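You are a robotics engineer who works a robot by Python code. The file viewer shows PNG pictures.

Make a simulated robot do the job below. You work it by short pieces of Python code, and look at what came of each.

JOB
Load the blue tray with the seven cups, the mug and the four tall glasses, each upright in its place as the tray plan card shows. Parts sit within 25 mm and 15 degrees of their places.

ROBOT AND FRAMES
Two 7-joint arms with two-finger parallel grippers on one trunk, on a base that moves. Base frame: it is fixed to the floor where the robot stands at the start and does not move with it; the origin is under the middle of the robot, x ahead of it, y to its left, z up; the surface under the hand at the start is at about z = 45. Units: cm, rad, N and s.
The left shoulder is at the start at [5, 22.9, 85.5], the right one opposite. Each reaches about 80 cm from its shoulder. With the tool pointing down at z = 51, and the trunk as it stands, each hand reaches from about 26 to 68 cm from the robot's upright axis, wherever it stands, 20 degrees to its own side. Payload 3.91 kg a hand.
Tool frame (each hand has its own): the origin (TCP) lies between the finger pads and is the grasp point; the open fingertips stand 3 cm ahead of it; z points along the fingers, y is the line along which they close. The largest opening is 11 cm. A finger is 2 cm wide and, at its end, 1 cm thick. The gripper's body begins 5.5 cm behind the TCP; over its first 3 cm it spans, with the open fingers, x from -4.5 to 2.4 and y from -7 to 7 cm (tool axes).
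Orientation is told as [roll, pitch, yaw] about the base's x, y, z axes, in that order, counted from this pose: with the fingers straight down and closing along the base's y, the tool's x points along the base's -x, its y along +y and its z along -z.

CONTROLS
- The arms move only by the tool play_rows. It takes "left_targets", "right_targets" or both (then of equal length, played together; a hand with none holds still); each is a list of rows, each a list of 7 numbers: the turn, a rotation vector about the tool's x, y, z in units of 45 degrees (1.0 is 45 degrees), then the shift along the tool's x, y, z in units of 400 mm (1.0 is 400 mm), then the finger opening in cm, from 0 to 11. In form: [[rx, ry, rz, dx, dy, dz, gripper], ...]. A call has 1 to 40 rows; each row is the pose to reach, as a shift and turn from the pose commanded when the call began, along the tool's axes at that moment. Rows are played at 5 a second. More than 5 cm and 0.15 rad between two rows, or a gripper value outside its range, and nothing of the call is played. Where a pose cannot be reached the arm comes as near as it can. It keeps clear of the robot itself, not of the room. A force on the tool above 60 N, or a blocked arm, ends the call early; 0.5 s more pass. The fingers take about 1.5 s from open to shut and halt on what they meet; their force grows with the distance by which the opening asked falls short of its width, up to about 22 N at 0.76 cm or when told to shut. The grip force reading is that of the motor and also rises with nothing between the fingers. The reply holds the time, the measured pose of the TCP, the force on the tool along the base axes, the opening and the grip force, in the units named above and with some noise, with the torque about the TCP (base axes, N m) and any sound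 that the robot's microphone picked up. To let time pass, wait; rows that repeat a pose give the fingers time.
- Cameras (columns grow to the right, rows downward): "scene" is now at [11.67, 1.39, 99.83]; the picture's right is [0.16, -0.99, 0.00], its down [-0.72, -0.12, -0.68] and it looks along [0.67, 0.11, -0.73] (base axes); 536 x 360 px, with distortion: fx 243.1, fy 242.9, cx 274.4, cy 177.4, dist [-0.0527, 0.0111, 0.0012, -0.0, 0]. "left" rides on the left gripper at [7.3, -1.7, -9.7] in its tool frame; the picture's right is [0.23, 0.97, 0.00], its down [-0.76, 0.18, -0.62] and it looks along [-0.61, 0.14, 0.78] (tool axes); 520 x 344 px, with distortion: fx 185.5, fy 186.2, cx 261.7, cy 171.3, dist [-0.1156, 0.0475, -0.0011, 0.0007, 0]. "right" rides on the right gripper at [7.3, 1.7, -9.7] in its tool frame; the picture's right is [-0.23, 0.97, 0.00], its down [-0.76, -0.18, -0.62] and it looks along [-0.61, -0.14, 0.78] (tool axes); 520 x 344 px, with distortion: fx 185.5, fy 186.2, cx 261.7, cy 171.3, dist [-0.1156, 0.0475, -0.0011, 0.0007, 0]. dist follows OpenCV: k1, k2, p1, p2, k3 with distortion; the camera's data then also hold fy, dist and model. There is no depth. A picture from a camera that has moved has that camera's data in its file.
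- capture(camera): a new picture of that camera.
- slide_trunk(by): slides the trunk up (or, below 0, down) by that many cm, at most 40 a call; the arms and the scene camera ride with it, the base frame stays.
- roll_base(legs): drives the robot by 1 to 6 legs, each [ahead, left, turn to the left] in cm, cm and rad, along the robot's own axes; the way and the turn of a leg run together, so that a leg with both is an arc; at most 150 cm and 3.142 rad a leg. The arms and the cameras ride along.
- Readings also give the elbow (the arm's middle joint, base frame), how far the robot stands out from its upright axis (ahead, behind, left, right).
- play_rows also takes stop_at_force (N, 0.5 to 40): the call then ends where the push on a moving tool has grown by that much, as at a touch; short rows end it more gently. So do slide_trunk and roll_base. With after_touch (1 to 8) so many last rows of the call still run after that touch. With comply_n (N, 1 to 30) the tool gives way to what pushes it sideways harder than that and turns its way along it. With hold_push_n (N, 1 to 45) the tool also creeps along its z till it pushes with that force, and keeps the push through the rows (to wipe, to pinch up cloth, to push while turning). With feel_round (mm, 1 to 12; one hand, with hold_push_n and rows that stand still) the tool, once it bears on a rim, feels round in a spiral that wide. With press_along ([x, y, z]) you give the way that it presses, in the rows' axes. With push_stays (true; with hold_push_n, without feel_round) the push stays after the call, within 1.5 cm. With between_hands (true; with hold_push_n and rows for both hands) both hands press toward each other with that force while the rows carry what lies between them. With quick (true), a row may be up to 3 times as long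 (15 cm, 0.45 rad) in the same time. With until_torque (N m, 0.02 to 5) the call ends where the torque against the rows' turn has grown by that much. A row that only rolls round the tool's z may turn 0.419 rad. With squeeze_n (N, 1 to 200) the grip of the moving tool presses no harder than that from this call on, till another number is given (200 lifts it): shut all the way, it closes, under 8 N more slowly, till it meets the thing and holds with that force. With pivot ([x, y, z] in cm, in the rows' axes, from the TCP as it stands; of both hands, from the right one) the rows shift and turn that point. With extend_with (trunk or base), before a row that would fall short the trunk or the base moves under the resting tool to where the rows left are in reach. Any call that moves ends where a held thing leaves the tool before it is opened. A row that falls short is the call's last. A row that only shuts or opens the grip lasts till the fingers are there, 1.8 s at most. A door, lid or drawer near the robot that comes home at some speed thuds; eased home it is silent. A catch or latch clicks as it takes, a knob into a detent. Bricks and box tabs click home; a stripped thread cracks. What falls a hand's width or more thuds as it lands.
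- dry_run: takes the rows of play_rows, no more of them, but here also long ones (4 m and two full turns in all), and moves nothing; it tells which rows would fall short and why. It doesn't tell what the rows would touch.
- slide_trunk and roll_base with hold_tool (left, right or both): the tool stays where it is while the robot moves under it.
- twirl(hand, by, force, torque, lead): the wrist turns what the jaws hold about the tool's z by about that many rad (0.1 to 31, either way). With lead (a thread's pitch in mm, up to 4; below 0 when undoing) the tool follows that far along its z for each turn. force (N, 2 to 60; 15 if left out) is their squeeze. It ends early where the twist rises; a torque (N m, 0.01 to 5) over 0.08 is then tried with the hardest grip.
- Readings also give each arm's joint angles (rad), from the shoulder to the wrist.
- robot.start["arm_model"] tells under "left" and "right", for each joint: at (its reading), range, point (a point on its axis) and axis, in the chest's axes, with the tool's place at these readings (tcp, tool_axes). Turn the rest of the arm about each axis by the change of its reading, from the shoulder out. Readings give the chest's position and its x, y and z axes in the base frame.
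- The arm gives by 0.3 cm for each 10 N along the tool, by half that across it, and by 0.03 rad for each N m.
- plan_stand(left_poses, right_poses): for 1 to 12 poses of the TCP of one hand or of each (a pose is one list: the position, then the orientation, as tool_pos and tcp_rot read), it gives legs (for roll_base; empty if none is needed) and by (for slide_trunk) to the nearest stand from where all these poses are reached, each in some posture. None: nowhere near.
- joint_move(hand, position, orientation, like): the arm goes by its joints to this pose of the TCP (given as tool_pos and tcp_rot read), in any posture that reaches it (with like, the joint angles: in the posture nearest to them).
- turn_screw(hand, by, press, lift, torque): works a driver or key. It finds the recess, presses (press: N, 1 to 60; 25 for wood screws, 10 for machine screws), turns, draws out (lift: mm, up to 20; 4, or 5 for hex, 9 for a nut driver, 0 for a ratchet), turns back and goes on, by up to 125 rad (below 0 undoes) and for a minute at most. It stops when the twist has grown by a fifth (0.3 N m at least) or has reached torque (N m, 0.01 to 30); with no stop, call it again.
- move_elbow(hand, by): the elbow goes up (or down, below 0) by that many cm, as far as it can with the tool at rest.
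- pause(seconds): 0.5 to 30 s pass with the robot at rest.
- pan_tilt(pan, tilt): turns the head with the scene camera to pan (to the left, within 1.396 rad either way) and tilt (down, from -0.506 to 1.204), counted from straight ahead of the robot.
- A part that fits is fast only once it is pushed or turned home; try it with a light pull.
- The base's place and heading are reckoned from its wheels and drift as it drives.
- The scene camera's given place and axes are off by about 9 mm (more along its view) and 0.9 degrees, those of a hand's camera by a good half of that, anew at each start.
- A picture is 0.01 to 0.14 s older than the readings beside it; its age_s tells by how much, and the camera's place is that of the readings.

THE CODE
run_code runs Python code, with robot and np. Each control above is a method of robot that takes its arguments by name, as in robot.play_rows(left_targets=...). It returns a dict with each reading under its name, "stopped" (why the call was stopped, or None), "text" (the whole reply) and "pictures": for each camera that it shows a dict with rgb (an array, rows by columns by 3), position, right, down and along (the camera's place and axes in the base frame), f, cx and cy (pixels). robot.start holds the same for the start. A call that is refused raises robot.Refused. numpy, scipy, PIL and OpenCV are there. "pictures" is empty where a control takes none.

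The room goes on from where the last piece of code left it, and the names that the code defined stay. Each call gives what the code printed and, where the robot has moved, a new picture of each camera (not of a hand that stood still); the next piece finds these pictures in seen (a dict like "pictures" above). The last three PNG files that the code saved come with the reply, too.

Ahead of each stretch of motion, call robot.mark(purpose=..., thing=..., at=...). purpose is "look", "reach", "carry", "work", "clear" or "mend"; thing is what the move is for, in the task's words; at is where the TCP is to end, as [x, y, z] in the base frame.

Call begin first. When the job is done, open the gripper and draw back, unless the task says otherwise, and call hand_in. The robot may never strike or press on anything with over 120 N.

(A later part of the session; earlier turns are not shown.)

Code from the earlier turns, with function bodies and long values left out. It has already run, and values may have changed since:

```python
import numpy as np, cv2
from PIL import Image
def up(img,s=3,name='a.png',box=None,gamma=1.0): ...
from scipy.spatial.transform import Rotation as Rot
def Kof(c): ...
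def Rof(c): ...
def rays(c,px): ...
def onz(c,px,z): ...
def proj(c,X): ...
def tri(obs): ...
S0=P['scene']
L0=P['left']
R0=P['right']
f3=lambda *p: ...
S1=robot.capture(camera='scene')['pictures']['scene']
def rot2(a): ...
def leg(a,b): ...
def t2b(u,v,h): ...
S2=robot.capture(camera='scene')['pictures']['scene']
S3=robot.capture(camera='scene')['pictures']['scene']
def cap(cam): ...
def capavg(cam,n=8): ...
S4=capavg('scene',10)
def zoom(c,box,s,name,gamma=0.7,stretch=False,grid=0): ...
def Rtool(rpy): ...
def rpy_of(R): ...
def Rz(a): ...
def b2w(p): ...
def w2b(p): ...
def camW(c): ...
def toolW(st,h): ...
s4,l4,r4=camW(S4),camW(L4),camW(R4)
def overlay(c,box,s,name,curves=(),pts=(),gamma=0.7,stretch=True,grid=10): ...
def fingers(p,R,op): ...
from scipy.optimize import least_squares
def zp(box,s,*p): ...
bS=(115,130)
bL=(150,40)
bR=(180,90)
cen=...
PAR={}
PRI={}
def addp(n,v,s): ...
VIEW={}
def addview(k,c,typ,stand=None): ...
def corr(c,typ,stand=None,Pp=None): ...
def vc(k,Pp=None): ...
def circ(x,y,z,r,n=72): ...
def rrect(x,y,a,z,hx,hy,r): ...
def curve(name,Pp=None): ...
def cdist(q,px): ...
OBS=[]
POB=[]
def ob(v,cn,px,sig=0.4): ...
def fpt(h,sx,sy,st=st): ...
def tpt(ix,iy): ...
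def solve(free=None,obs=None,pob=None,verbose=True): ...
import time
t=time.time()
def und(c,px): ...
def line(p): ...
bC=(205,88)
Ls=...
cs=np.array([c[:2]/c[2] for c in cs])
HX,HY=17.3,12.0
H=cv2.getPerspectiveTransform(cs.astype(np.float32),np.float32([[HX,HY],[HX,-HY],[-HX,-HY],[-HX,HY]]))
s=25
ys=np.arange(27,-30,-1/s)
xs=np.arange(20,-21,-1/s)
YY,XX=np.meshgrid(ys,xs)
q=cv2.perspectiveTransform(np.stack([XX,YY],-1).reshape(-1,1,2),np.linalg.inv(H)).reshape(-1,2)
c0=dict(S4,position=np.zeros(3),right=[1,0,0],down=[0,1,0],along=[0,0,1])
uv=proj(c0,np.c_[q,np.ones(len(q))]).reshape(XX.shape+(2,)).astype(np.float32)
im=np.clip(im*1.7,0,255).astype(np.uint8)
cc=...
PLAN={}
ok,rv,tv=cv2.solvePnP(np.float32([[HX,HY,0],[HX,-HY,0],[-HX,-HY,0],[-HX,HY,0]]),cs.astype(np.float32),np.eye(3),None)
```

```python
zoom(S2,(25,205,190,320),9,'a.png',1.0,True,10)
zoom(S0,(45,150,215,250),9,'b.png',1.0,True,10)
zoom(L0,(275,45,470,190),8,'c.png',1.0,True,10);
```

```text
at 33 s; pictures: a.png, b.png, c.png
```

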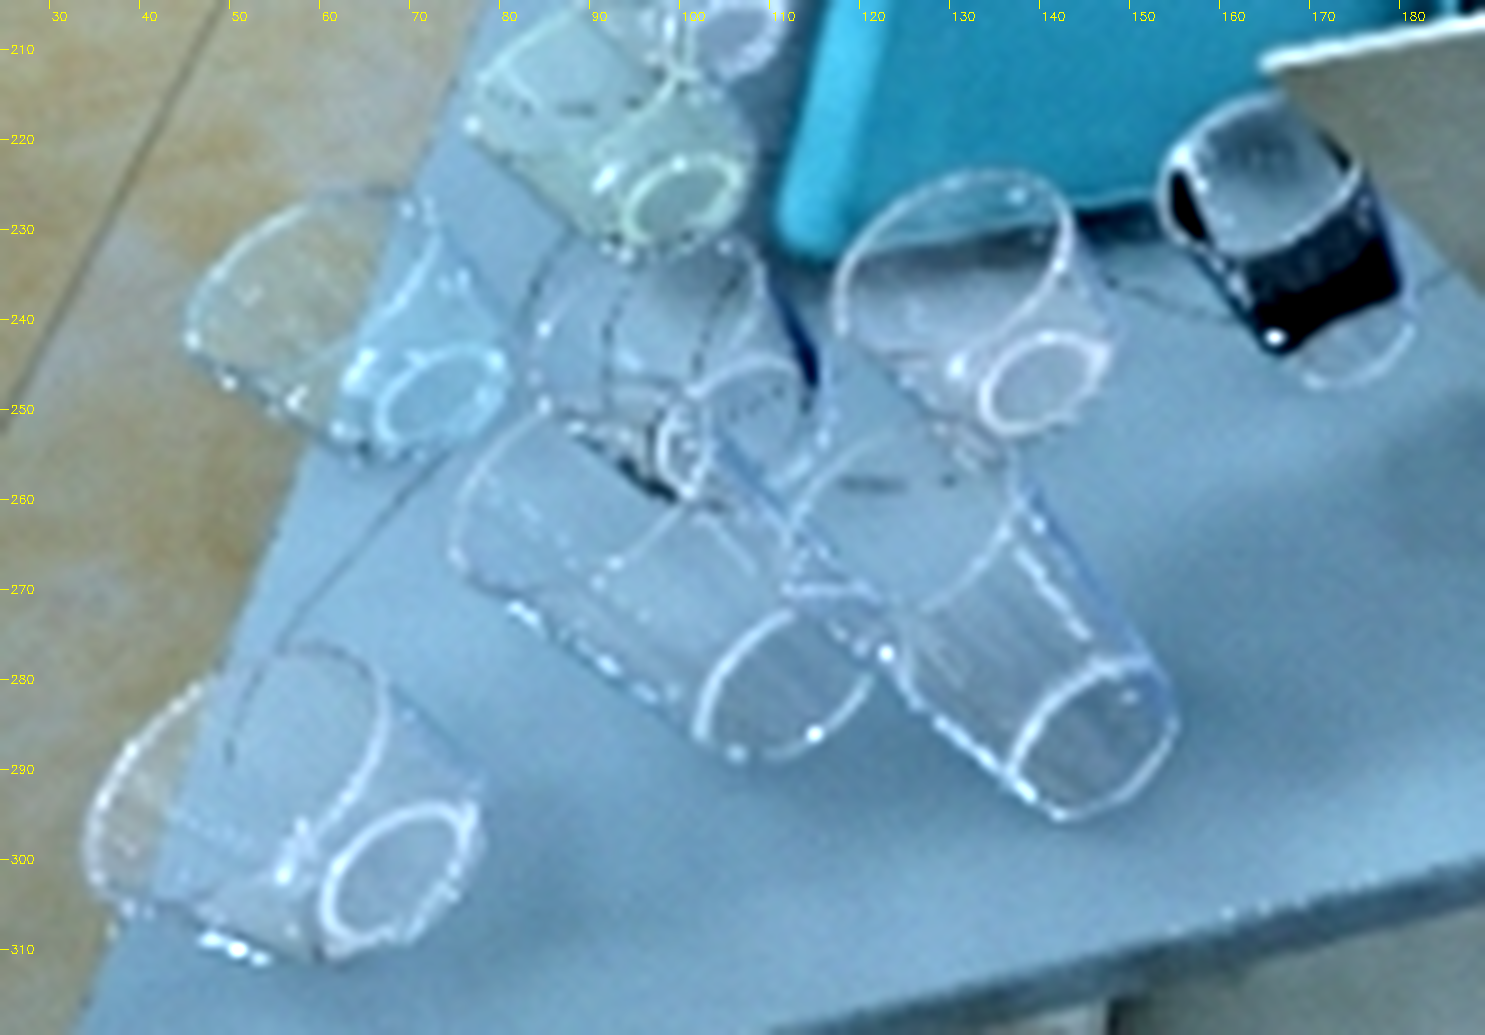

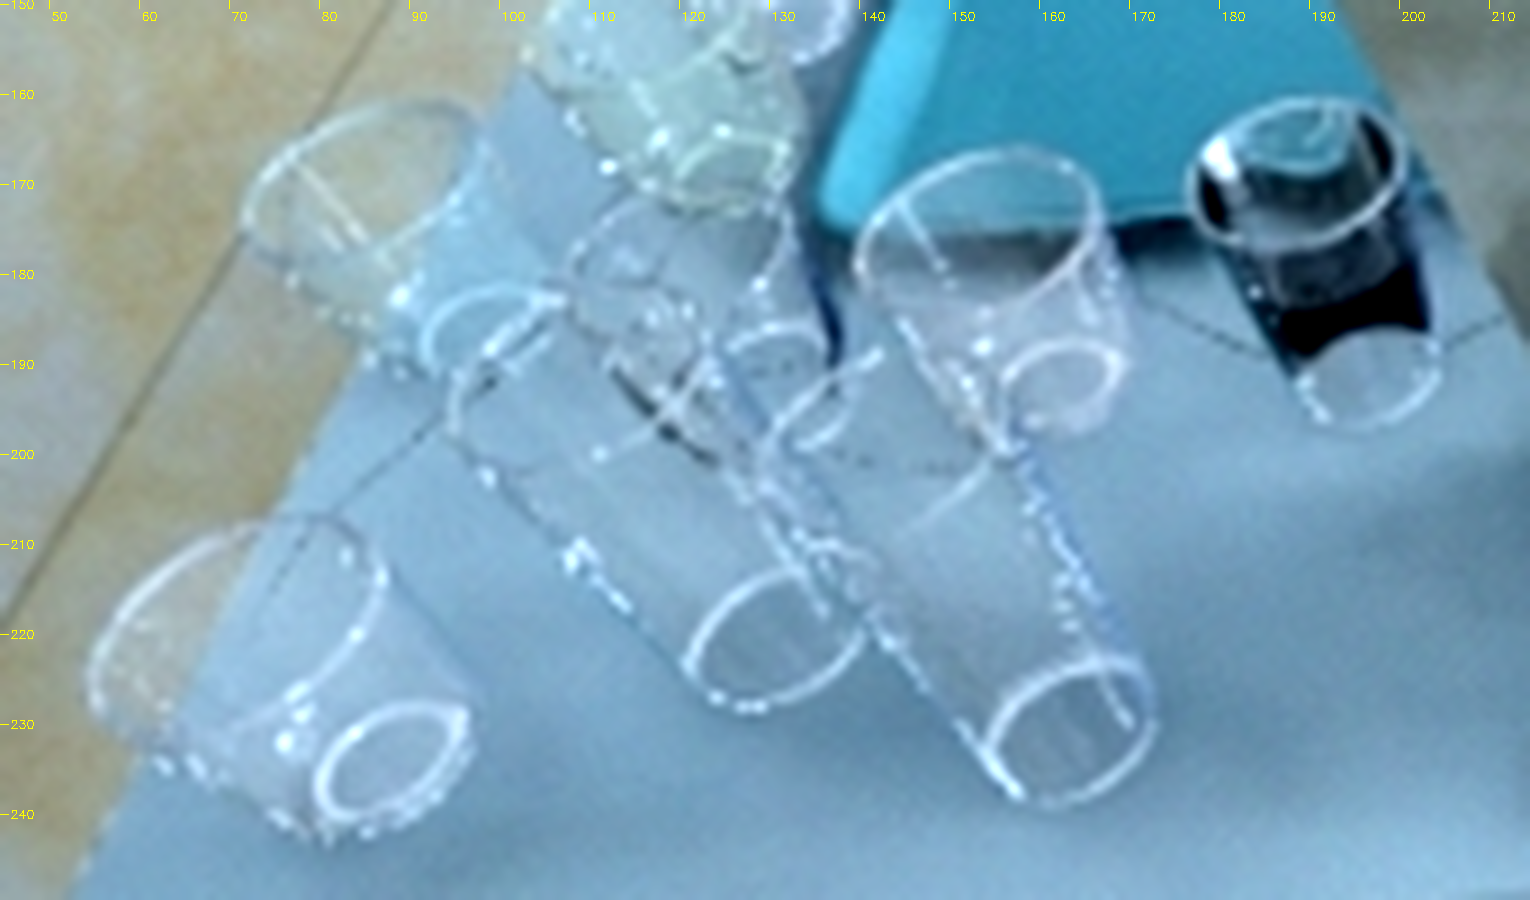

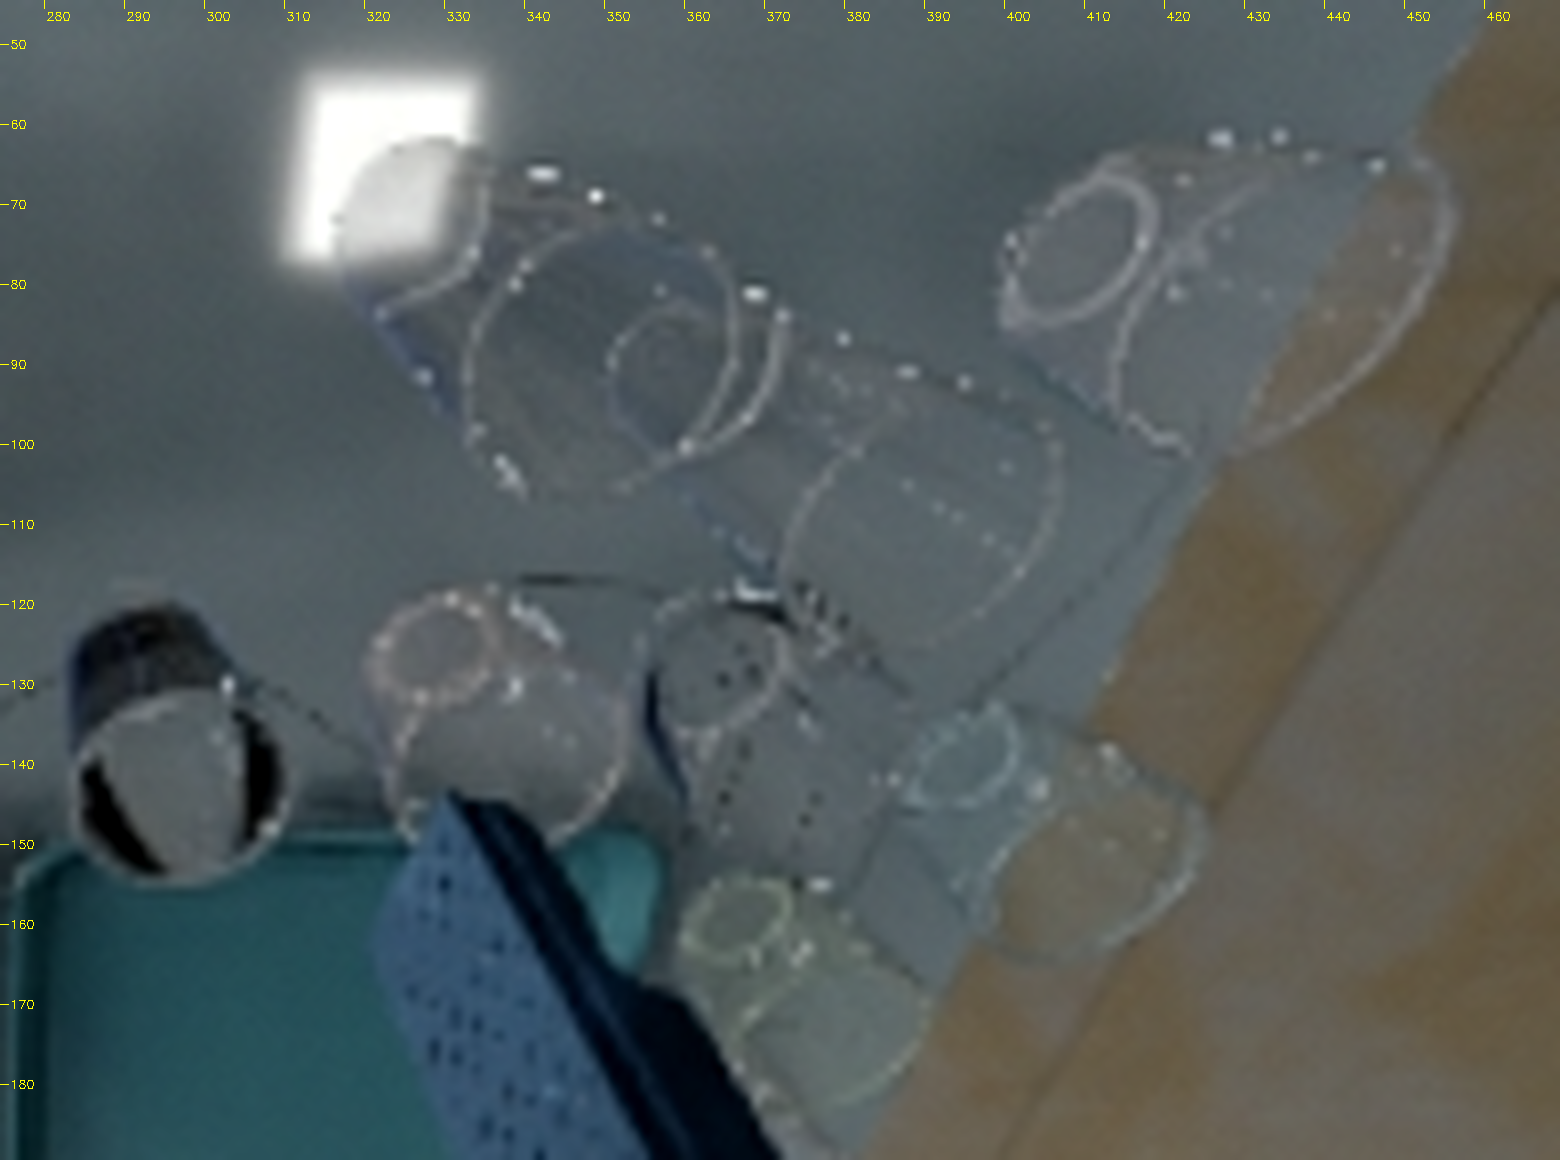

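```python
addp('st0',[0,0,0],[10,10,.1]); addp('st3',[0,0,0],[10,10,.1])
for k,c,t,s_ in[('s0',S0,'scene','st0'),('s2',S2,'scene','st0'),('l0',L0,'left','st0'),('r0',R0,'right','st0'),('s3',S3,'scene','st3')]: addview(k,camW(c),t,s_)
n0=len(OBS);m0=len(POB)
for v,f,px in[('s0',tpt(5,3),f3(140,790)),('s0',tpt(5,2),f3(1395,668)),('s2',tpt(5,3),f3(80,1020)),('s2',tpt(5,2),f3(1241,718)),('l0',tpt(5,3),f3(1403,97)),('r0',tpt(5,2),f3(520,412)),
  ('s3',tpt(5,3),f3(1094,714)),('s3',tpt(1,3),f3(526,722)),('s3',tpt(1,2),f3(667,281))]: POB.append((v,f,px[0],1.0))
def t2c(ix,iy):
    def f(Pp):
        t=Pp['tray2'];q=Pp['tray']; p=rot2(t[2])@np.array([ix*(q[4]-0.9),iy*(q[5]-0.9)])+t[:2]; return np.array([p[0],p[1],q[3]])
    return f
pb=[('s0',t2c(1,-1),f3(412,524)[0],1),('s2',t2c(1,-1),f3(335,698)[0],1),('s3',t2c(1,-1),f3(843,598)[0],1)]
solve(['st0','st3','tab'],[],POB[14:]+pb)
ob('s2','tray2',f3(400,690,350,610,440,482,520,473,563,560),0.8)
ob('s0','tray2',f3(480,527,430,460,560,335),0.8)
ob('l0','tray2',f3(900,447,823,560,1060,447),0.8); ob('l0','tray',f3(650,440,750,438,810,540,580,545),0.8)
ob('s3','tray2',f3(700,472,700,602,845,530,565,535),0.8); ob('s3','tray',f3(720,376,720,467,846,420,617,420),0.8)
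b2=(25,205);b0=(45,150);bl=(275,45)
ini={'gA':('s2',zp(b2,9,1095,740),13,3.1),'gB':('s2',zp(b2,9,790,680),12,3.1),'gC':('s2',zp(b2,9,1355,345),9,3),'gF':('s2',zp((335,165),12,215,625),11,3.8),'gD':('s2',zp((335,165),12,540,610),13,3)}
for k,(v,px,h,rr) in ini.items():
    X=onz(vc(v),px,45)[0]; addp(k,[X[0],X[1],45+h,rr,2.5],[3,3,3,1,1])
ob('s2','rim:gA',zp(b2,9,795,520,830,470,885,437,1015,490,985,565,925,608)); ob('s2','base:gA',zp(b2,9,1012,770,1060,692,1130,662,1178,720,1140,790,1065,818))
ob('s0','rim:gA',zp(b0,9,765,465,810,395,875,355,1005,445,960,495,910,530)); ob('s0','base:gA',zp(b0,9,990,755,1040,683,1110,660,1155,715,1120,778,1045,804))
ob('l0','rim:gA',zp(bl,8,466,380,525,265,620,230,710,252,735,340,690,440,620,487,510,478)); ob('l0','base:gA',zp(bl,8,338,220,375,160,440,138,486,190,465,262,385,312),0.6)
ob('s2','rim:gB',zp(b2,9,455,545,480,470,545,415,708,450,680,505,600,578)); ob('s2','base:gB',zp(b2,9,700,725,735,650,800,610,868,690,815,735,750,755))
ob('s0','rim:gB',zp(b0,9,455,415,490,350,550,305,660,288,705,355,670,410,600,455)); ob('s0','base:gB',zp(b0,9,690,665,725,605,790,572,862,635,815,682,745,707))
ob('l0','rim:gB',zp(bl,8,782,580,810,495,860,448,1045,425,1058,490,1020,570,950,635)); ob('l0','base:gB',zp(bl,8,610,370,645,318,690,303,780,340,750,415,690,447),0.6)
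ob('s2','rim:gC',zp(b2,9,1162,195,1200,130,1260,95,1362,165,1320,225,1240,256)); ob('s2','base:gC',zp(b2,9,1300,372,1345,387,1412,325))
ob('s0','rim:gC',zp(b0,9,1190,190,1240,120,1330,100,1405,150,1365,215,1270,248)); ob('s0','base:gC',zp(b0,9,1303,385,1350,428,1438,370,1390,330))
ob('l0','rim:gC',zp(bl,8,72,790,170,695,290,775,260,848,170,885))
bb=(335,165);bc=(370,135)
ob('s2','rim:gF',zp(bb,12,190,340,270,400,390,422,465,385,470,290,420,225,350,200)); ob('s2','base:gF',zp(bb,12,130,565,220,567,300,620),0.8)
ob('s0','rim:gF',zp(bc,12,330,285,420,350,560,392,680,365,705,310,650,220,560,170)); ob('s0','base:gF',zp(bc,12,210,560,310,520,405,590,415,660),0.8)
ob('s4','rim:gF',zp(bS,8,590,110,680,73,735,95,730,155,650,178),0.5)
ob('r4','rim:gF',zp(bR,5,1265,520,1300,545,1380,520,1423,470,1380,447,1310,470),0.6)
ob('s2','rim:gD',zp(bb,12,580,270,650,212,760,238,822,320,760,378,650,358)); ob('s2','base:gD',zp(bb,12,465,557,560,555,630,615,610,675),0.8)
ob('s0','rim:gD',zp(bc,12,820,260,890,220,1000,245,1040,403,950,390,860,335)); ob('s0','base:gD',zp(bc,12,590,640,680,630,785,715,765,760),0.8)
ob('r4','rim:gD',zp(bR,5,1440,525,1480,490,1560,466,1580,483,1530,518,1470,537),0.6)
ob('s4','rim:gD',zp(bS,8,412,120,435,85,445,133),0.6)
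ob('s3','rim:gD',zp((210,50),7,612,170,645,155,678,168),0.6)
ob('s3','rim:gB',zp((210,50),7,755,835,825,800,890,850,830,878),0.7); ob('s3','base:gB',zp((210,50),7,750,1000,790,988,840,1020,790,1058),0.7)
ob('s4','base:gB',zp((335,125),8,355,325,395,305,450,335,410,365),0.6);ob('s4','base:gC',zp((335,125),8,82,450,125,487,178,460,130,410),0.6)
ob('s4','rim:gB',zp((335,125),8,405,135,440,112,510,120,545,160),0.8)
solve(['st0','st3','gA','gB','gC','gD','gF'],OBS[n0:],POB[m0:])
```

```text
rms 0.9688328395873547
st0 [2.485, 2.591, -0.087] +- [0.27, 0.22, 0.0]
st3 [-0.382, 3.184, -0.053] +- [0.32, 0.48, 0.01]
tab [44.752, 37.81, 41.447, -63.402, 0.01, 95.763] +- [0.22, 0.09, 0.21, 0.25, 0.0, 0.25]
  big l0 [467.33  32.  ] [ 3.34 -0.2 ]
rms 1.9811683905170747
st0 [2.717, 2.57, -0.09] +- [0.08, 0.14, 0.0]
st3 [-0.16, 3.104, -0.054] +- [0.16, 0.28, 0.0]
gA [90.09, -35.724, 58.32, 2.794, 2.257] +- [0.08, 0.08, 0.08, 0.03, 0.05]
gB [86.194, -45.126, 56.935, 3.029, 2.44] +- [0.08, 0.07, 0.06, 0.03, 0.04]
gC [77.965, -28.969, 54.271, 3.03, 2.125] +- [0.11, 0.07, 0.12, 0.04, 0.06]
gD [85.124, 36.532, 58.073, 2.805, 2.478] +- [0.1, 0.1, 0.08, 0.04, 0.11]
gF [82.924, 27.451, 58.043, 3.881, 3.212] +- [0.09, 0.09, 0.08, 0.04, 0.18]
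  big l0 tray2 [-1.36  1.14 -2.81]
  big s2 rim:gA [ 2.29  1.06 -1.41 -3.74  0.01  0.91]
  big s2 base:gA [ 5.24 -1.3  -2.87 -1.87  1.55  4.54]
  big s0 rim:gA [ 2.85  0.68  0.4  -0.9  -0.54  2.01]
  big s0 base:gA [ 3.9  -0.71 -1.39 -3.13 -0.13  2.7 ]
  big l0 rim:gA [ 3.95  0.99 -5.53 -6.06 -4.57 -1.21  0.59  3.57]
  big l0 base:gA [ 1.13  0.01 -1.07 -3.59 -3.75  1.73]
  big s2 rim:gB [ 3.36  1.75 -0.43 -1.33 -1.29  1.51]
  big s2 base:gB [ 4.69  0.29 -2.   -0.5  -1.23  0.9 ]
  big s0 base:gB [ 3.78  0.49 -1.51 -1.94 -1.7   1.17]
  big l0 rim:gB [ 8.58  4.16 -0.33 -6.66 -4.56 -1.76  2.63]
  big l0 base:gB [ 4.36  2.22 -1.76 -3.13 -1.87 -0.67]
  big l0 rim:gC [ 4.61 -3.6  -5.86 -0.14  4.37]
  big s2 base:gF [-2.01 -3.05 -2.01]
  big s0 base:gF [0.75 5.67 4.11 0.47]
  big s3 rim:gB [ 1.16  1.01 -0.35 -2.98]
  big r0 [173. 137.] [-0.22  3.35]
at 33 s; pictures: none, as the robot has not moved
```

```python
from scipy.sparse import lil_matrix
def deps(v,cn):
    d={'c_'+VIEW[v]['typ']}
    if VIEW[v]['stand']: d.add(VIEW[v]['stand'])
    if not isinstance(cn,str): return d|set(getattr(cn,'deps',['fing','tab','tray','tray2']))
    if cn=='tray': return d|{'tray'}
    if cn=='tray2': return d|{'tray','tray2'}
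    if cn=='floor': return d|{'tray','floor'}
    a,b=cn.split(':'); return d|{b}|({'tab'} if a=='base' else {'floor'} if a=='tbase' else set())
def solve(free=None,obs=None,pob=None,verbose=True,it=12,thr=2.5):
    obs=OBS if obs is None else obs; pob=POB if pob is None else pob
    al=list(obs)+list(pob); D=[deps(o[0],o[1]) for o in al]
    free=free or [k for k in PAR if any(k in d for d in D)]
    idx={};n=0
    for k in free: idx[k]=slice(n,n+len(PAR[k])); n+=len(PAR[k])
    def ev(Pp,I):
        cams={};cur={};out=[]
        for i in I:
            v,cn,px,sg=al[i]
            if v not in cams: cams[v]=vc(v,Pp)
            if isinstance(cn,str):
                if cn not in cur: cur[cn]=curve(cn,Pp)
                out.append(cdist(proj(cams[v],cur[cn]),px)/sg)
            else: out.append((proj(cams[v],cn(Pp))[0]-px)/sg)
        return out
    for _ in range(it):
        rr=ev(PAR,range(len(al))); off=np.cumsum([0]+[len(x) for x in rr]); r0=np.concatenate(rr); J=np.zeros((len(r0),n))
        for k in free:
            I=[i for i in range(len(al)) if k in D[i]]
            for j in range(len(PAR[k])):
                h=min(PRI[k][1][j]*1e-3,1e-3); Pp=dict(PAR); Pp[k]=PAR[k].copy(); Pp[k][j]+=h
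                for i,e in zip(I,ev(Pp,I)): J[off[i]:off[i+1],idx[k].start+j]=(e-rr[i])/h
        J[np.abs(J)>1e5]=0
        w=1/np.sqrt(1+(r0/1.5)**2); ps=np.concatenate([PRI[k][1] for k in free]); pe=np.concatenate([PAR[k]-PRI[k][0] for k in free])
        A=J.T@(J*w[:,None])+np.diag(1/ps**2); dx=-np.linalg.solve(A,J.T@(w*r0)+pe/ps**2)
        for k in free: PAR[k]=PAR[k]+dx[idx[k]]
        sd=np.sqrt(np.diag(np.linalg.inv(A)))
        if np.abs(dx/sd).max()<0.05: break
    if verbose:
        rr=ev(PAR,range(len(al))); print('rms',np.sqrt(np.mean(np.concatenate(rr)**2)))
        for k in (free if verbose is True else verbose): print(k,np.round(PAR[k],3).tolist(),'+-',np.round(sd[idx[k]],2).tolist())
        for o,e in zip(al,rr):
            if np.abs(e).max()>thr: print('  big',o[0],o[1] if isinstance(o[1],str) else o[2],e)
t=time.time();solve(it=20);print(time.time()-t)
```

```text
rms 1.1182337825689799
c_scene [-0.285, 0.476, 1.148, 0.006, -0.001, -0.003] +- [0.11, 0.08, 0.09, 0.0, 0.0, 0.0]
c_left [-0.007, 0.209, -0.257, 0.018, -0.008, -0.003] +- [0.04, 0.05, 0.09, 0.0, 0.0, 0.0]
c_right [0.018, -0.255, -0.112, 0.003, 0.006, 0.005] +- [0.04, 0.06, 0.1, 0.0, 0.0, 0.0]
fing [0.955, 2.983, 0.148] +- [0.02, 0.05, 0.03]
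tab [44.699, 38.115, 41.541, -63.463, 0.008, 96.825] +- [0.15, 0.12, 0.2, 0.23, 0.0, 0.23]
tray [55.738, -11.177, 0.005, 46.447, 17.382, 11.991, 3.149] +- [0.12, 0.06, 0.0, 0.16, 0.05, 0.04, 0.14]
tray2 [54.753, -36.664, 0.004] +- [0.13, 0.11, 0.0]
floor [45.579, 15.405, 9.984, 1.501] +- [0.21, 0.1, 0.08, 0.3]
mint [48.512, 8.154, 54.889, 3.563, 2.38] +- [0.1, 0.05, 0.15, 0.03, 0.06]
grey [59.448, 13.712, 54.686, 3.626, 2.634] +- [0.14, 0.07, 0.18, 0.04, 0.12]
teal [53.918, 33.976, 54.815, 3.465, 2.274] +- [0.17, 0.13, 0.23, 0.04, 0.12]
mug [70.53, 31.69, 54.752, 4.201, 2.853] +- [0.2, 0.13, 0.19, 0.05, 0.14]
navy [67.005, 14.768, 54.334, 3.559, 2.5] +- [0.2, 0.09, 0.22, 0.05, 1.0]
black [68.219, 7.454, 54.755, 3.369, 2.32] +- [0.24, 0.08, 0.27, 0.05, 0.17]
olive [74.317, 15.367, 54.646, 3.434, 2.5] +- [0.25, 0.11, 0.24, 0.05, 1.0]
slate [76.136, 6.903, 54.214, 3.51, 2.5] +- [0.42, 0.1, 0.4, 0.06, 1.0]
st0 [3.75, 2.467, -0.089] +- [0.27, 0.22, 0.0]
st3 [0.107, 2.026, -0.05] +- [0.24, 0.37, 0.0]
gA [90.902, -35.851, 58.218, 2.803, 2.275] +- [0.22, 0.16, 0.14, 0.02, 0.03]
gB [86.877, -45.256, 56.853, 3.077, 2.405] +- [0.21, 0.16, 0.13, 0.03, 0.03]
gC [78.478, -28.995, 54.105, 3.058, 2.138] +- [0.2, 0.14, 0.17, 0.03, 0.06]
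gF [83.725, 27.616, 57.972, 3.921, 3.19] +- [0.2, 0.15, 0.15, 0.04, 0.16]
gD [85.97, 36.716, 58.007, 2.818, 2.46] +- [0.21, 0.16, 0.15, 0.04, 0.11]
  big l4 tray [-0.92  2.19  3.71  0.08  1.02 -0.26  0.59  1.09  0.07  1.    0.95  0.63]
  big s4 tray2 [-0.32 -0.72 -0.92  0.28  2.13 -0.9  -0.46  0.58 -0.69 -3.05 -2.24]
  big l4 tray2 [-0.99 -3.73 -1.24  0.26 -0.   -0.84 -0.91 -1.51  0.7 ]
  big r4 rim:grey [-2.64 -1.73 -1.57  1.   -0.23]
  big l4 rim:mug [-3.63 -0.12  1.46 -2.61 -3.24  1.26]
  big l4 rim:slate [-3.39 -0.68 -0.37  1.58]
  big l0 rim:gA [ 1.41  1.09 -2.85 -1.14 -1.26 -0.18 -0.18  0.3 ]
  big l0 base:gA [ 0.36  0.   -0.18 -2.45 -3.43  0.79]
  big s0 base:gB [ 2.61  0.31 -0.8  -0.65 -1.25  0.63]
  big l0 rim:gB [ 3.02  1.09 -1.49 -0.13 -0.01  0.13  2.1 ]
  big l0 base:gB [ 3.24  2.17 -0.9  -0.7  -1.16 -1.44]
  big l0 rim:gC [ 1.98 -2.21 -2.85  0.53  2.78]
  big s2 base:gF [-1.42 -2.68 -2.07]
  big s0 base:gF [0.89 5.67 3.96 0.26]
  big s3 rim:gB [ 0.99  0.72 -0.6  -2.7 ]
  big s4 base:gC [-0.25  0.8   1.35  2.64]
  big s4 [109.22 161.89] [-2.65  1.02]
3.3334953784942627
at 33 s; pictures: none, as the robot has not moved
```

```python
c=corr(S0,'scene')
for z in (0,15,25,35): print(z,onz(c,f3(600,955,640,955,585,965),z)[:,:2].ravel())
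c=corr(S1,'scene')
for z in (0,15,25,35,60): print(z,onz(c,f3(868,790,905,860),z)[:,:2].ravel())
print('shelf/legs s4')
for z in (0,10,15,20): print(z,onz(vc('s4'),f3(575,925,1248,915,625,942,1170,937),z)[:,:2].ravel())
print(tri([(vc('s0'),f3(440,848)[0]),(vc('s2'),f3(392,1003)[0]),(vc('s3'),f3(987,752)[0])]))
print(tri([(vc('s4'),f3(1248,915)[0]),(vc('s3'),f3(637,758)[0])]))
zoom(S0,(150,270,400,360),5,'a.png',0.6,True,10)
zoom(S1,(230,220,380,360),6,'b.png',0.6,True,10)
print(robot.plan_stand.__doc__)
```

```text
0 [28.95 32.09 29.77 27.27 27.59 33.5 ]
15 [26.38 27.47 27.07 23.38 25.23 28.67]
25 [24.67 24.4  25.28 20.8  23.66 25.46]
35 [22.96 21.32 23.48 18.21 22.08 22.24]
0 [34.45 73.56 35.27 60.75]
15 [30.21 64.09 30.9  53.19]
25 [27.38 57.78 27.99 48.15]
35 [24.55 51.46 25.08 43.11]
60 [17.47 35.68 17.8  30.5 ]
shelf/legs s4
0 [ 47.94  35.14  48.54 -60.5   45.79  27.65  45.89 -48.23]
10 [ 44.7   31.92  45.24 -54.96  42.75  25.11  42.84 -43.82]
15 [ 43.08  30.31  43.6  -52.19  41.23  23.85  41.32 -41.61]
20 [ 41.46  28.7   41.95 -49.43  39.71  22.58  39.79 -39.41]
(array([ 92.33, -51.07,  16.86]), [array([-0.1, -1.1]), array([0.1, 1.5]), array([-0.3, -0.1])])
(array([ 43.17, -51.37,  16.45]), [array([-0.1, -0.2]), array([-0.1,  0.1])])
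None
at 33 s; pictures: a.png, b.png
```

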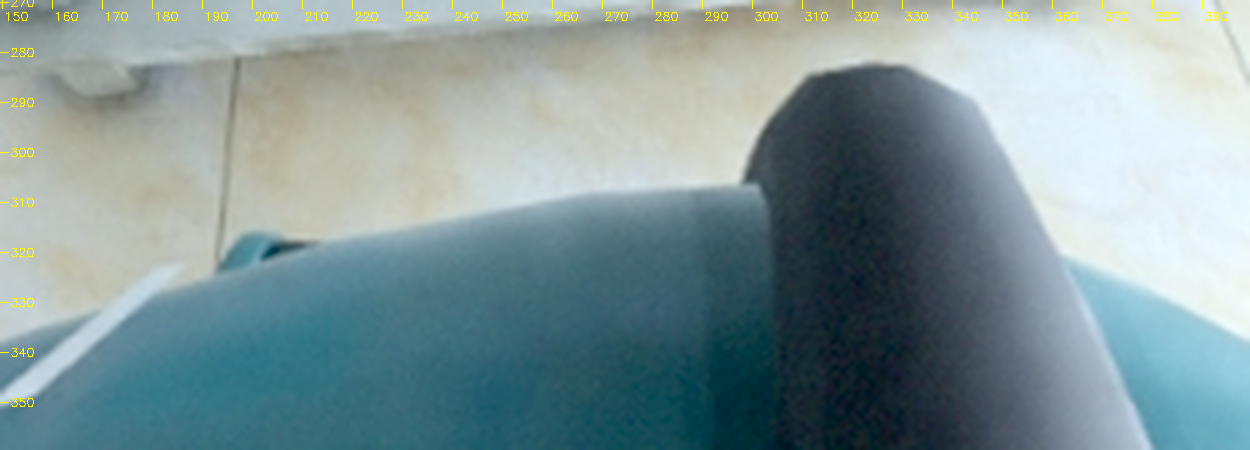

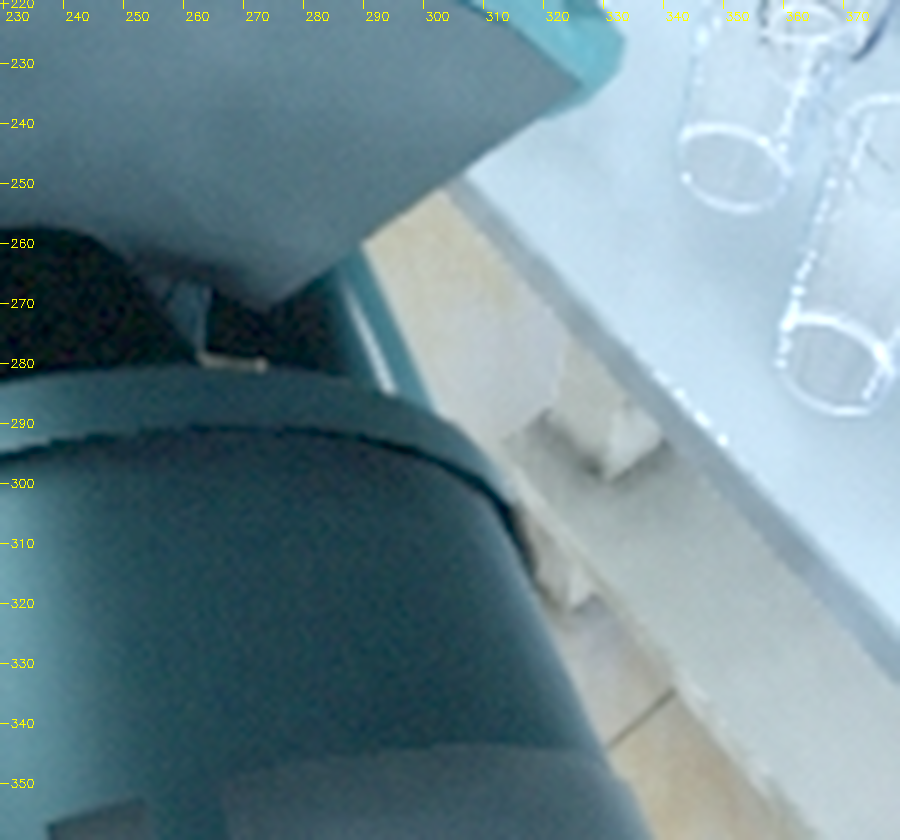

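```python
robot.mark(purpose="reach",thing="a stand close to the blue tray and the cups",at=list(map(float,w2b([53.5,12.3,74.5]))))
r=robot.roll_base(legs=[[12.5,-7,0.005]]); print(r['stopped'],r['robot x, y, heading'],r.get('cut short'))
r=robot.pan_tilt(pan=0.0,tilt=0.85); st5=r
S5=capavg('scene',6);L5=capavg('left',6);R5=capavg('right',6)
r=robot.slide_trunk(by=-15); print(r['text']); st6=r
S6=capavg('scene',6);L6=capavg('left',6);R6=capavg('right',6)
zoom(S5,(0,0,536,360),3,'a.png',0.7);zoom(S6,(0,0,536,360),3,'b.png',0.7);zoom(L6,(0,0,520,240),3,'c.png',0.7)
print(b2w([*r['robot x, y, heading'][:2],0]))
```

```text
stopped in leg 1: the robot was blocked (the scanner: something stands in the base's way); the commanded pose is now the measured one [124.17, 22.08, -2.973] None
t: 41.3
left_tool_pos: [86.88, -3.91, 74.43]
left_tcp_rot: [0.0, 0.001, -2.969]
left_ft_force: [0.7, -0.3, 0.0]
left_wrist_torque: [0.04, -0.02, 0.02]
left_opening: 11.01
left_gripper_force: 0.1
left_joint angles: [1.522, 0.778, -1.08, 1.911, 1.696, -2.011, 1.152]
left_elbow: [103.74, -25.42, 80.36]
right_tool_pos: [77.09, 32.38, 69.72]
right_tcp_rot: [0.0, 0.0, -2.971]
right_ft_force: [-0.1, 0.6, 0.6]
right_wrist_torque: [0.01, 0.0, -0.02]
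right_opening: 11.01
right_gripper_force: 0.1
right_joint angles: [1.337, 0.675, -1.009, 1.82, 1.484, -2.014, 1.072]
right_elbow: [87.83, 57.68, 75.88]
trunk travel left (down, up): [-2.5, 47.8]
robot x, y, heading: [124.17, 22.08, -2.973]
stands out: [49.2, 29.5, 50.4, 48.1]
chest position: [124.05, 22.26, 80.72]
chest axes: [[-0.9855, -0.1698, 0.0], [0.1698, -0.9855, 0.0], [0.0, 0.0, 1.0]]
head pan, tilt: [0.0, 0.85]
stops so far: 1
[ 7.97 -4.53  0.  ]
at 41 s; pictures: scene, right, left, a.png, b.png, c.png
```

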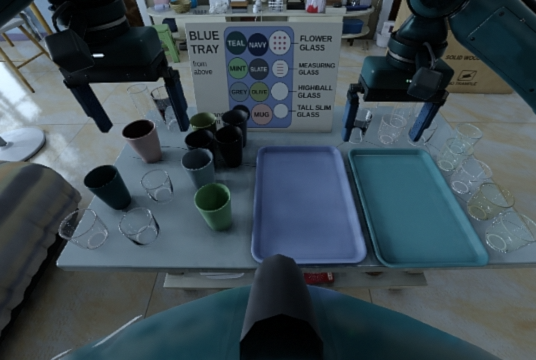

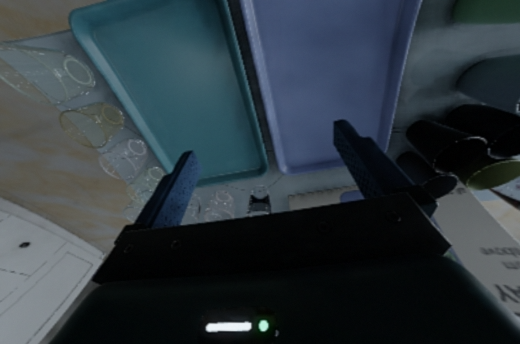

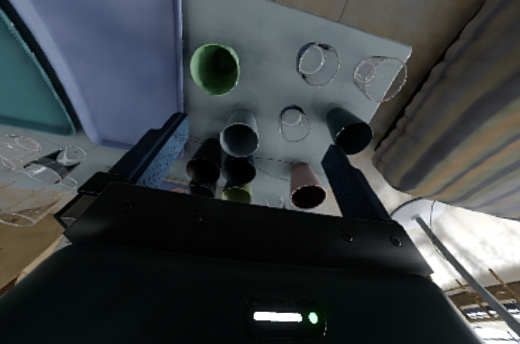

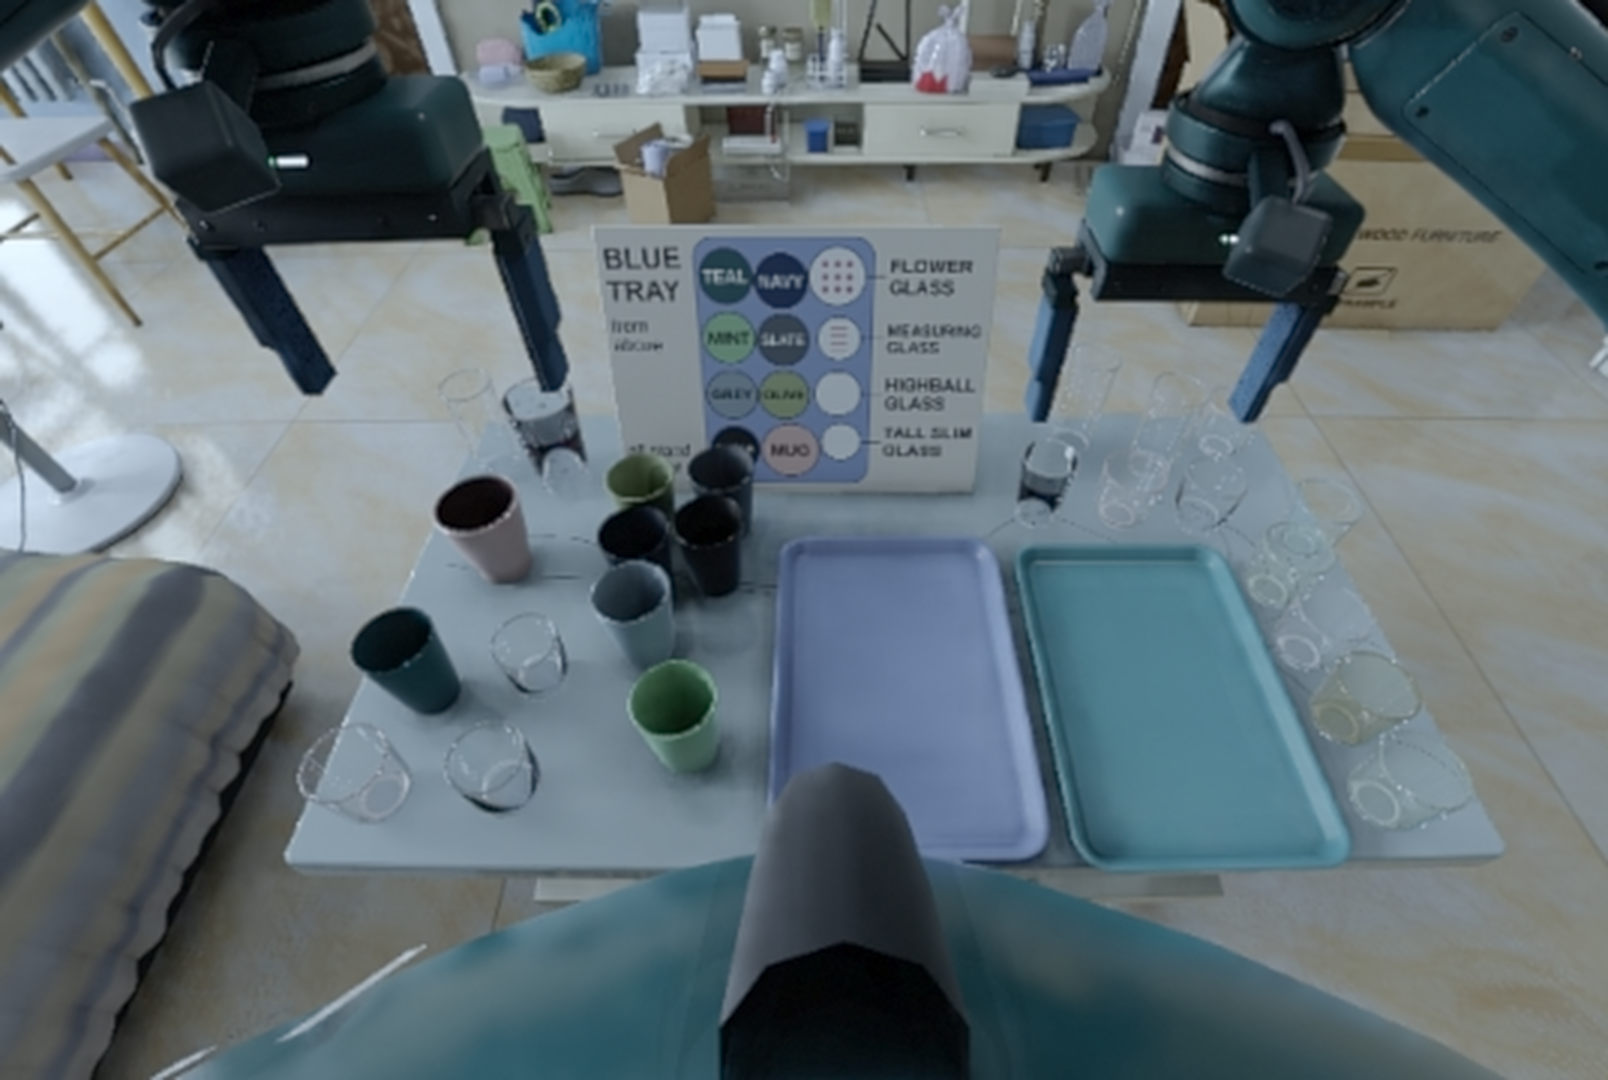

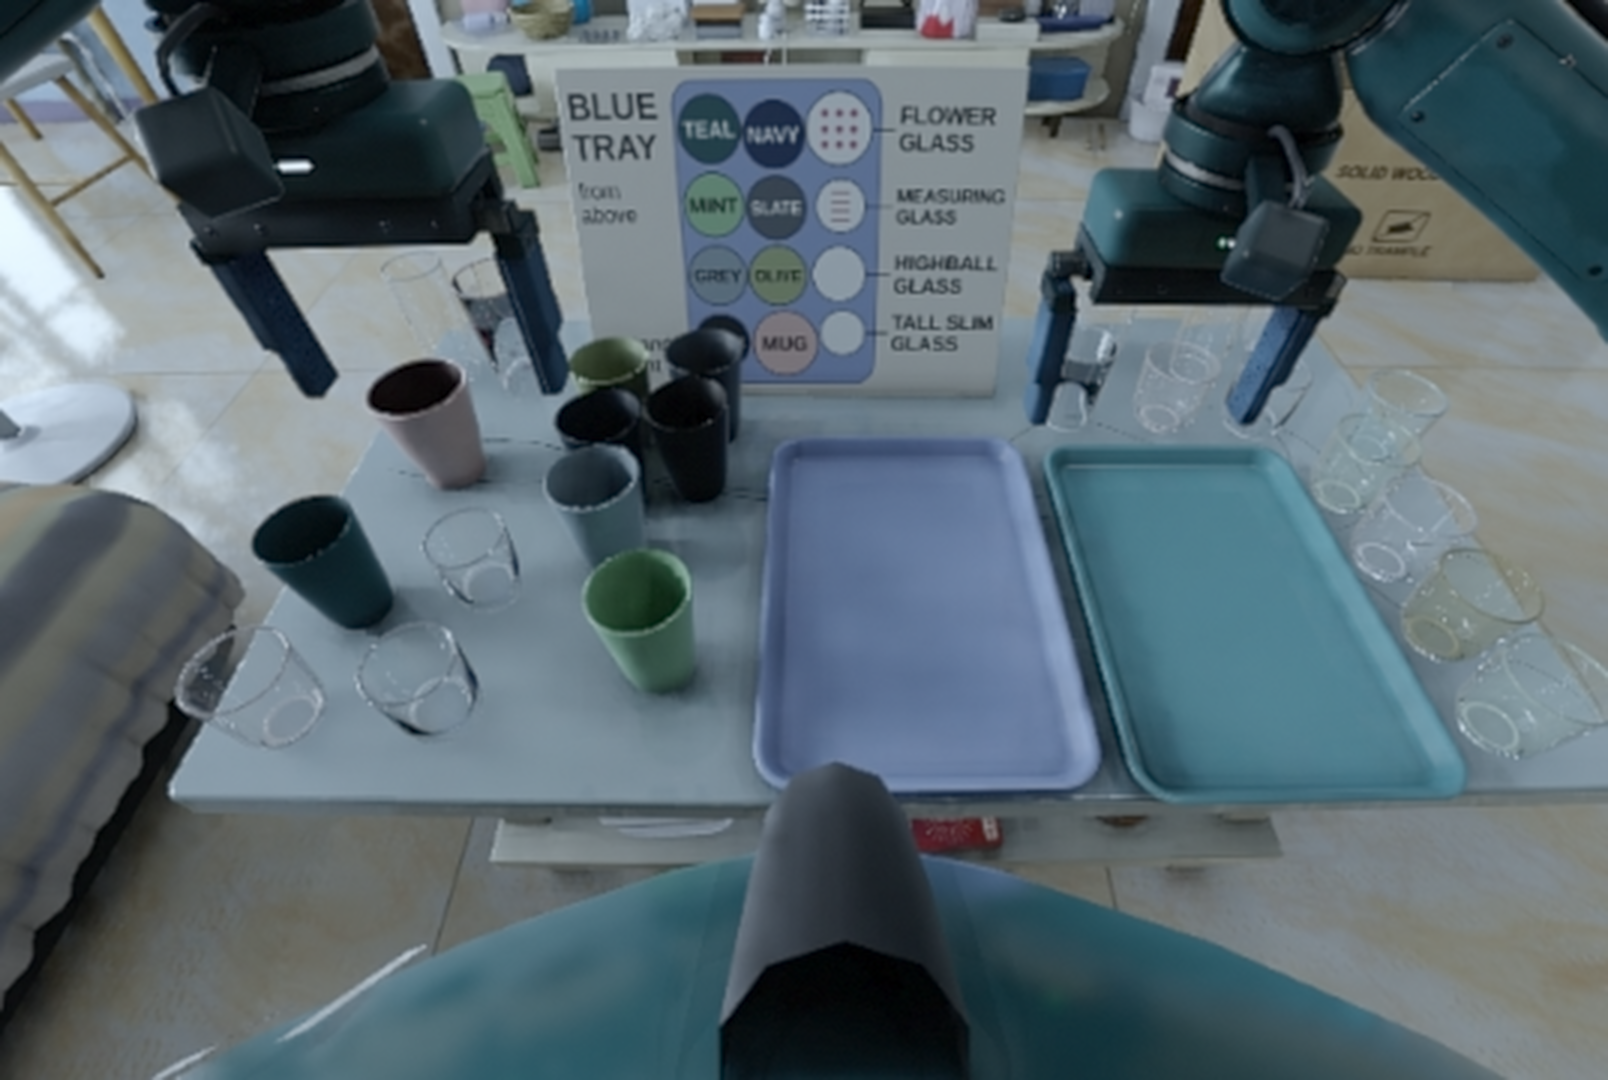

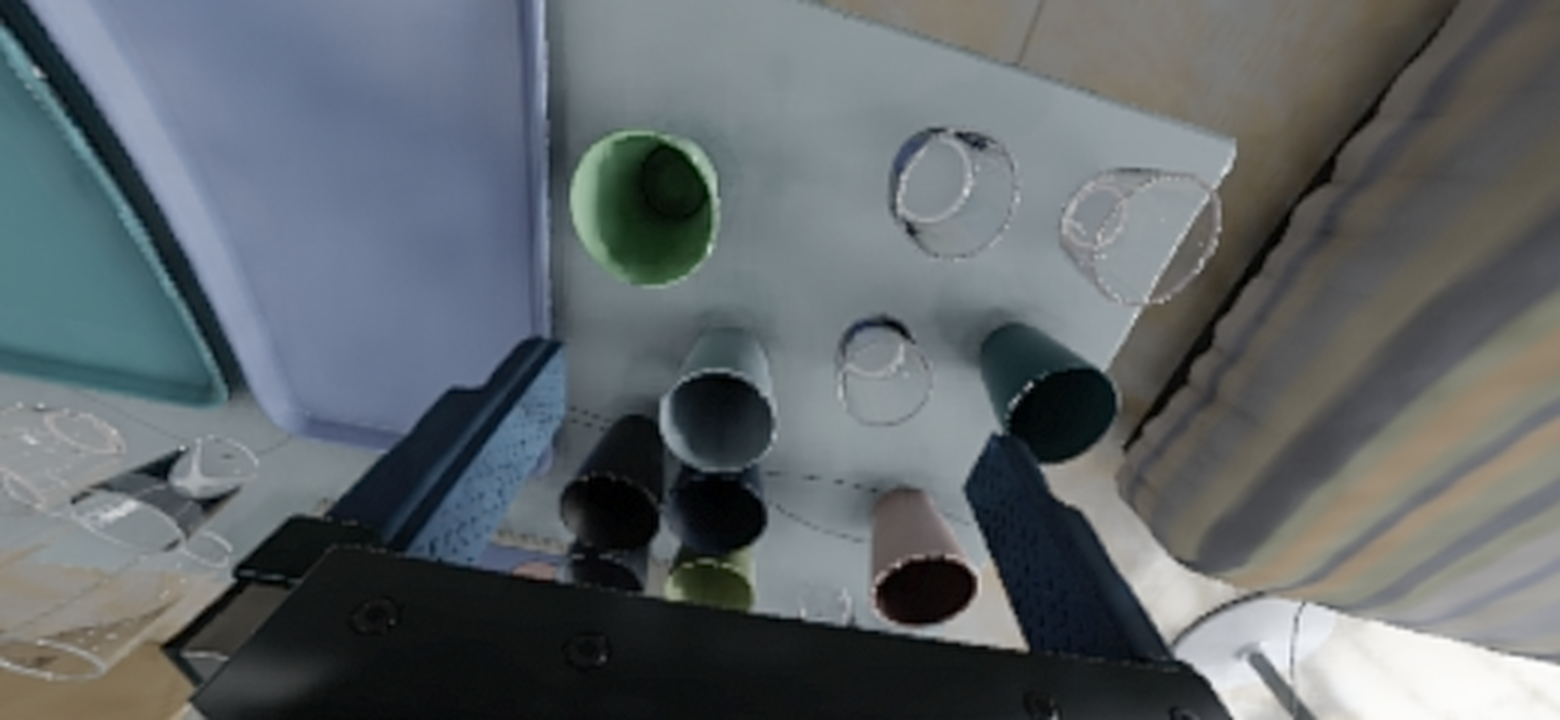

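```python
from scipy.ndimage import map_coordinates, gaussian_filter
addp('st5',[0,0,0],[1,1,.02])
for k,c,t in[('s5',S5,'scene'),('l5',L5,'left'),('r5',R5,'right'),('s6',S6,'scene'),('l6',L6,'left'),('r6',R6,'right')]: addview(k,camW(c),t,'st5')
CUPS=['teal','mint','grey','black','navy','slate','olive','mug']
def wire(k,z0=None):
    o=PAR[k]; z0=PAR['tab'][0] if z0 is None else z0
    return [circ(o[0],o[1],o[2],o[3]),(circ(o[0],o[1],z0+0.2,o[4]),(255,255,0))]
def allw(): return sum([wire(k) for k in CUPS+['gA','gB','gC','gD','gF']],[])+[curve('tray'),curve('tray2'),(curve('floor'),(0,255,0))]
overlay(vc('s6'),(70,70,380,280),5,'a.png',allw(),gamma=0.6)
overlay(vc('l6'),(60,0,400,215),4.5,'b.png',allw(),gamma=0.5)
overlay(vc('r6'),(180,0,520,215),4.5,'c.png',allw(),gamma=0.5);
```

```text
at 41 s; pictures: a.png, b.png, c.png
```

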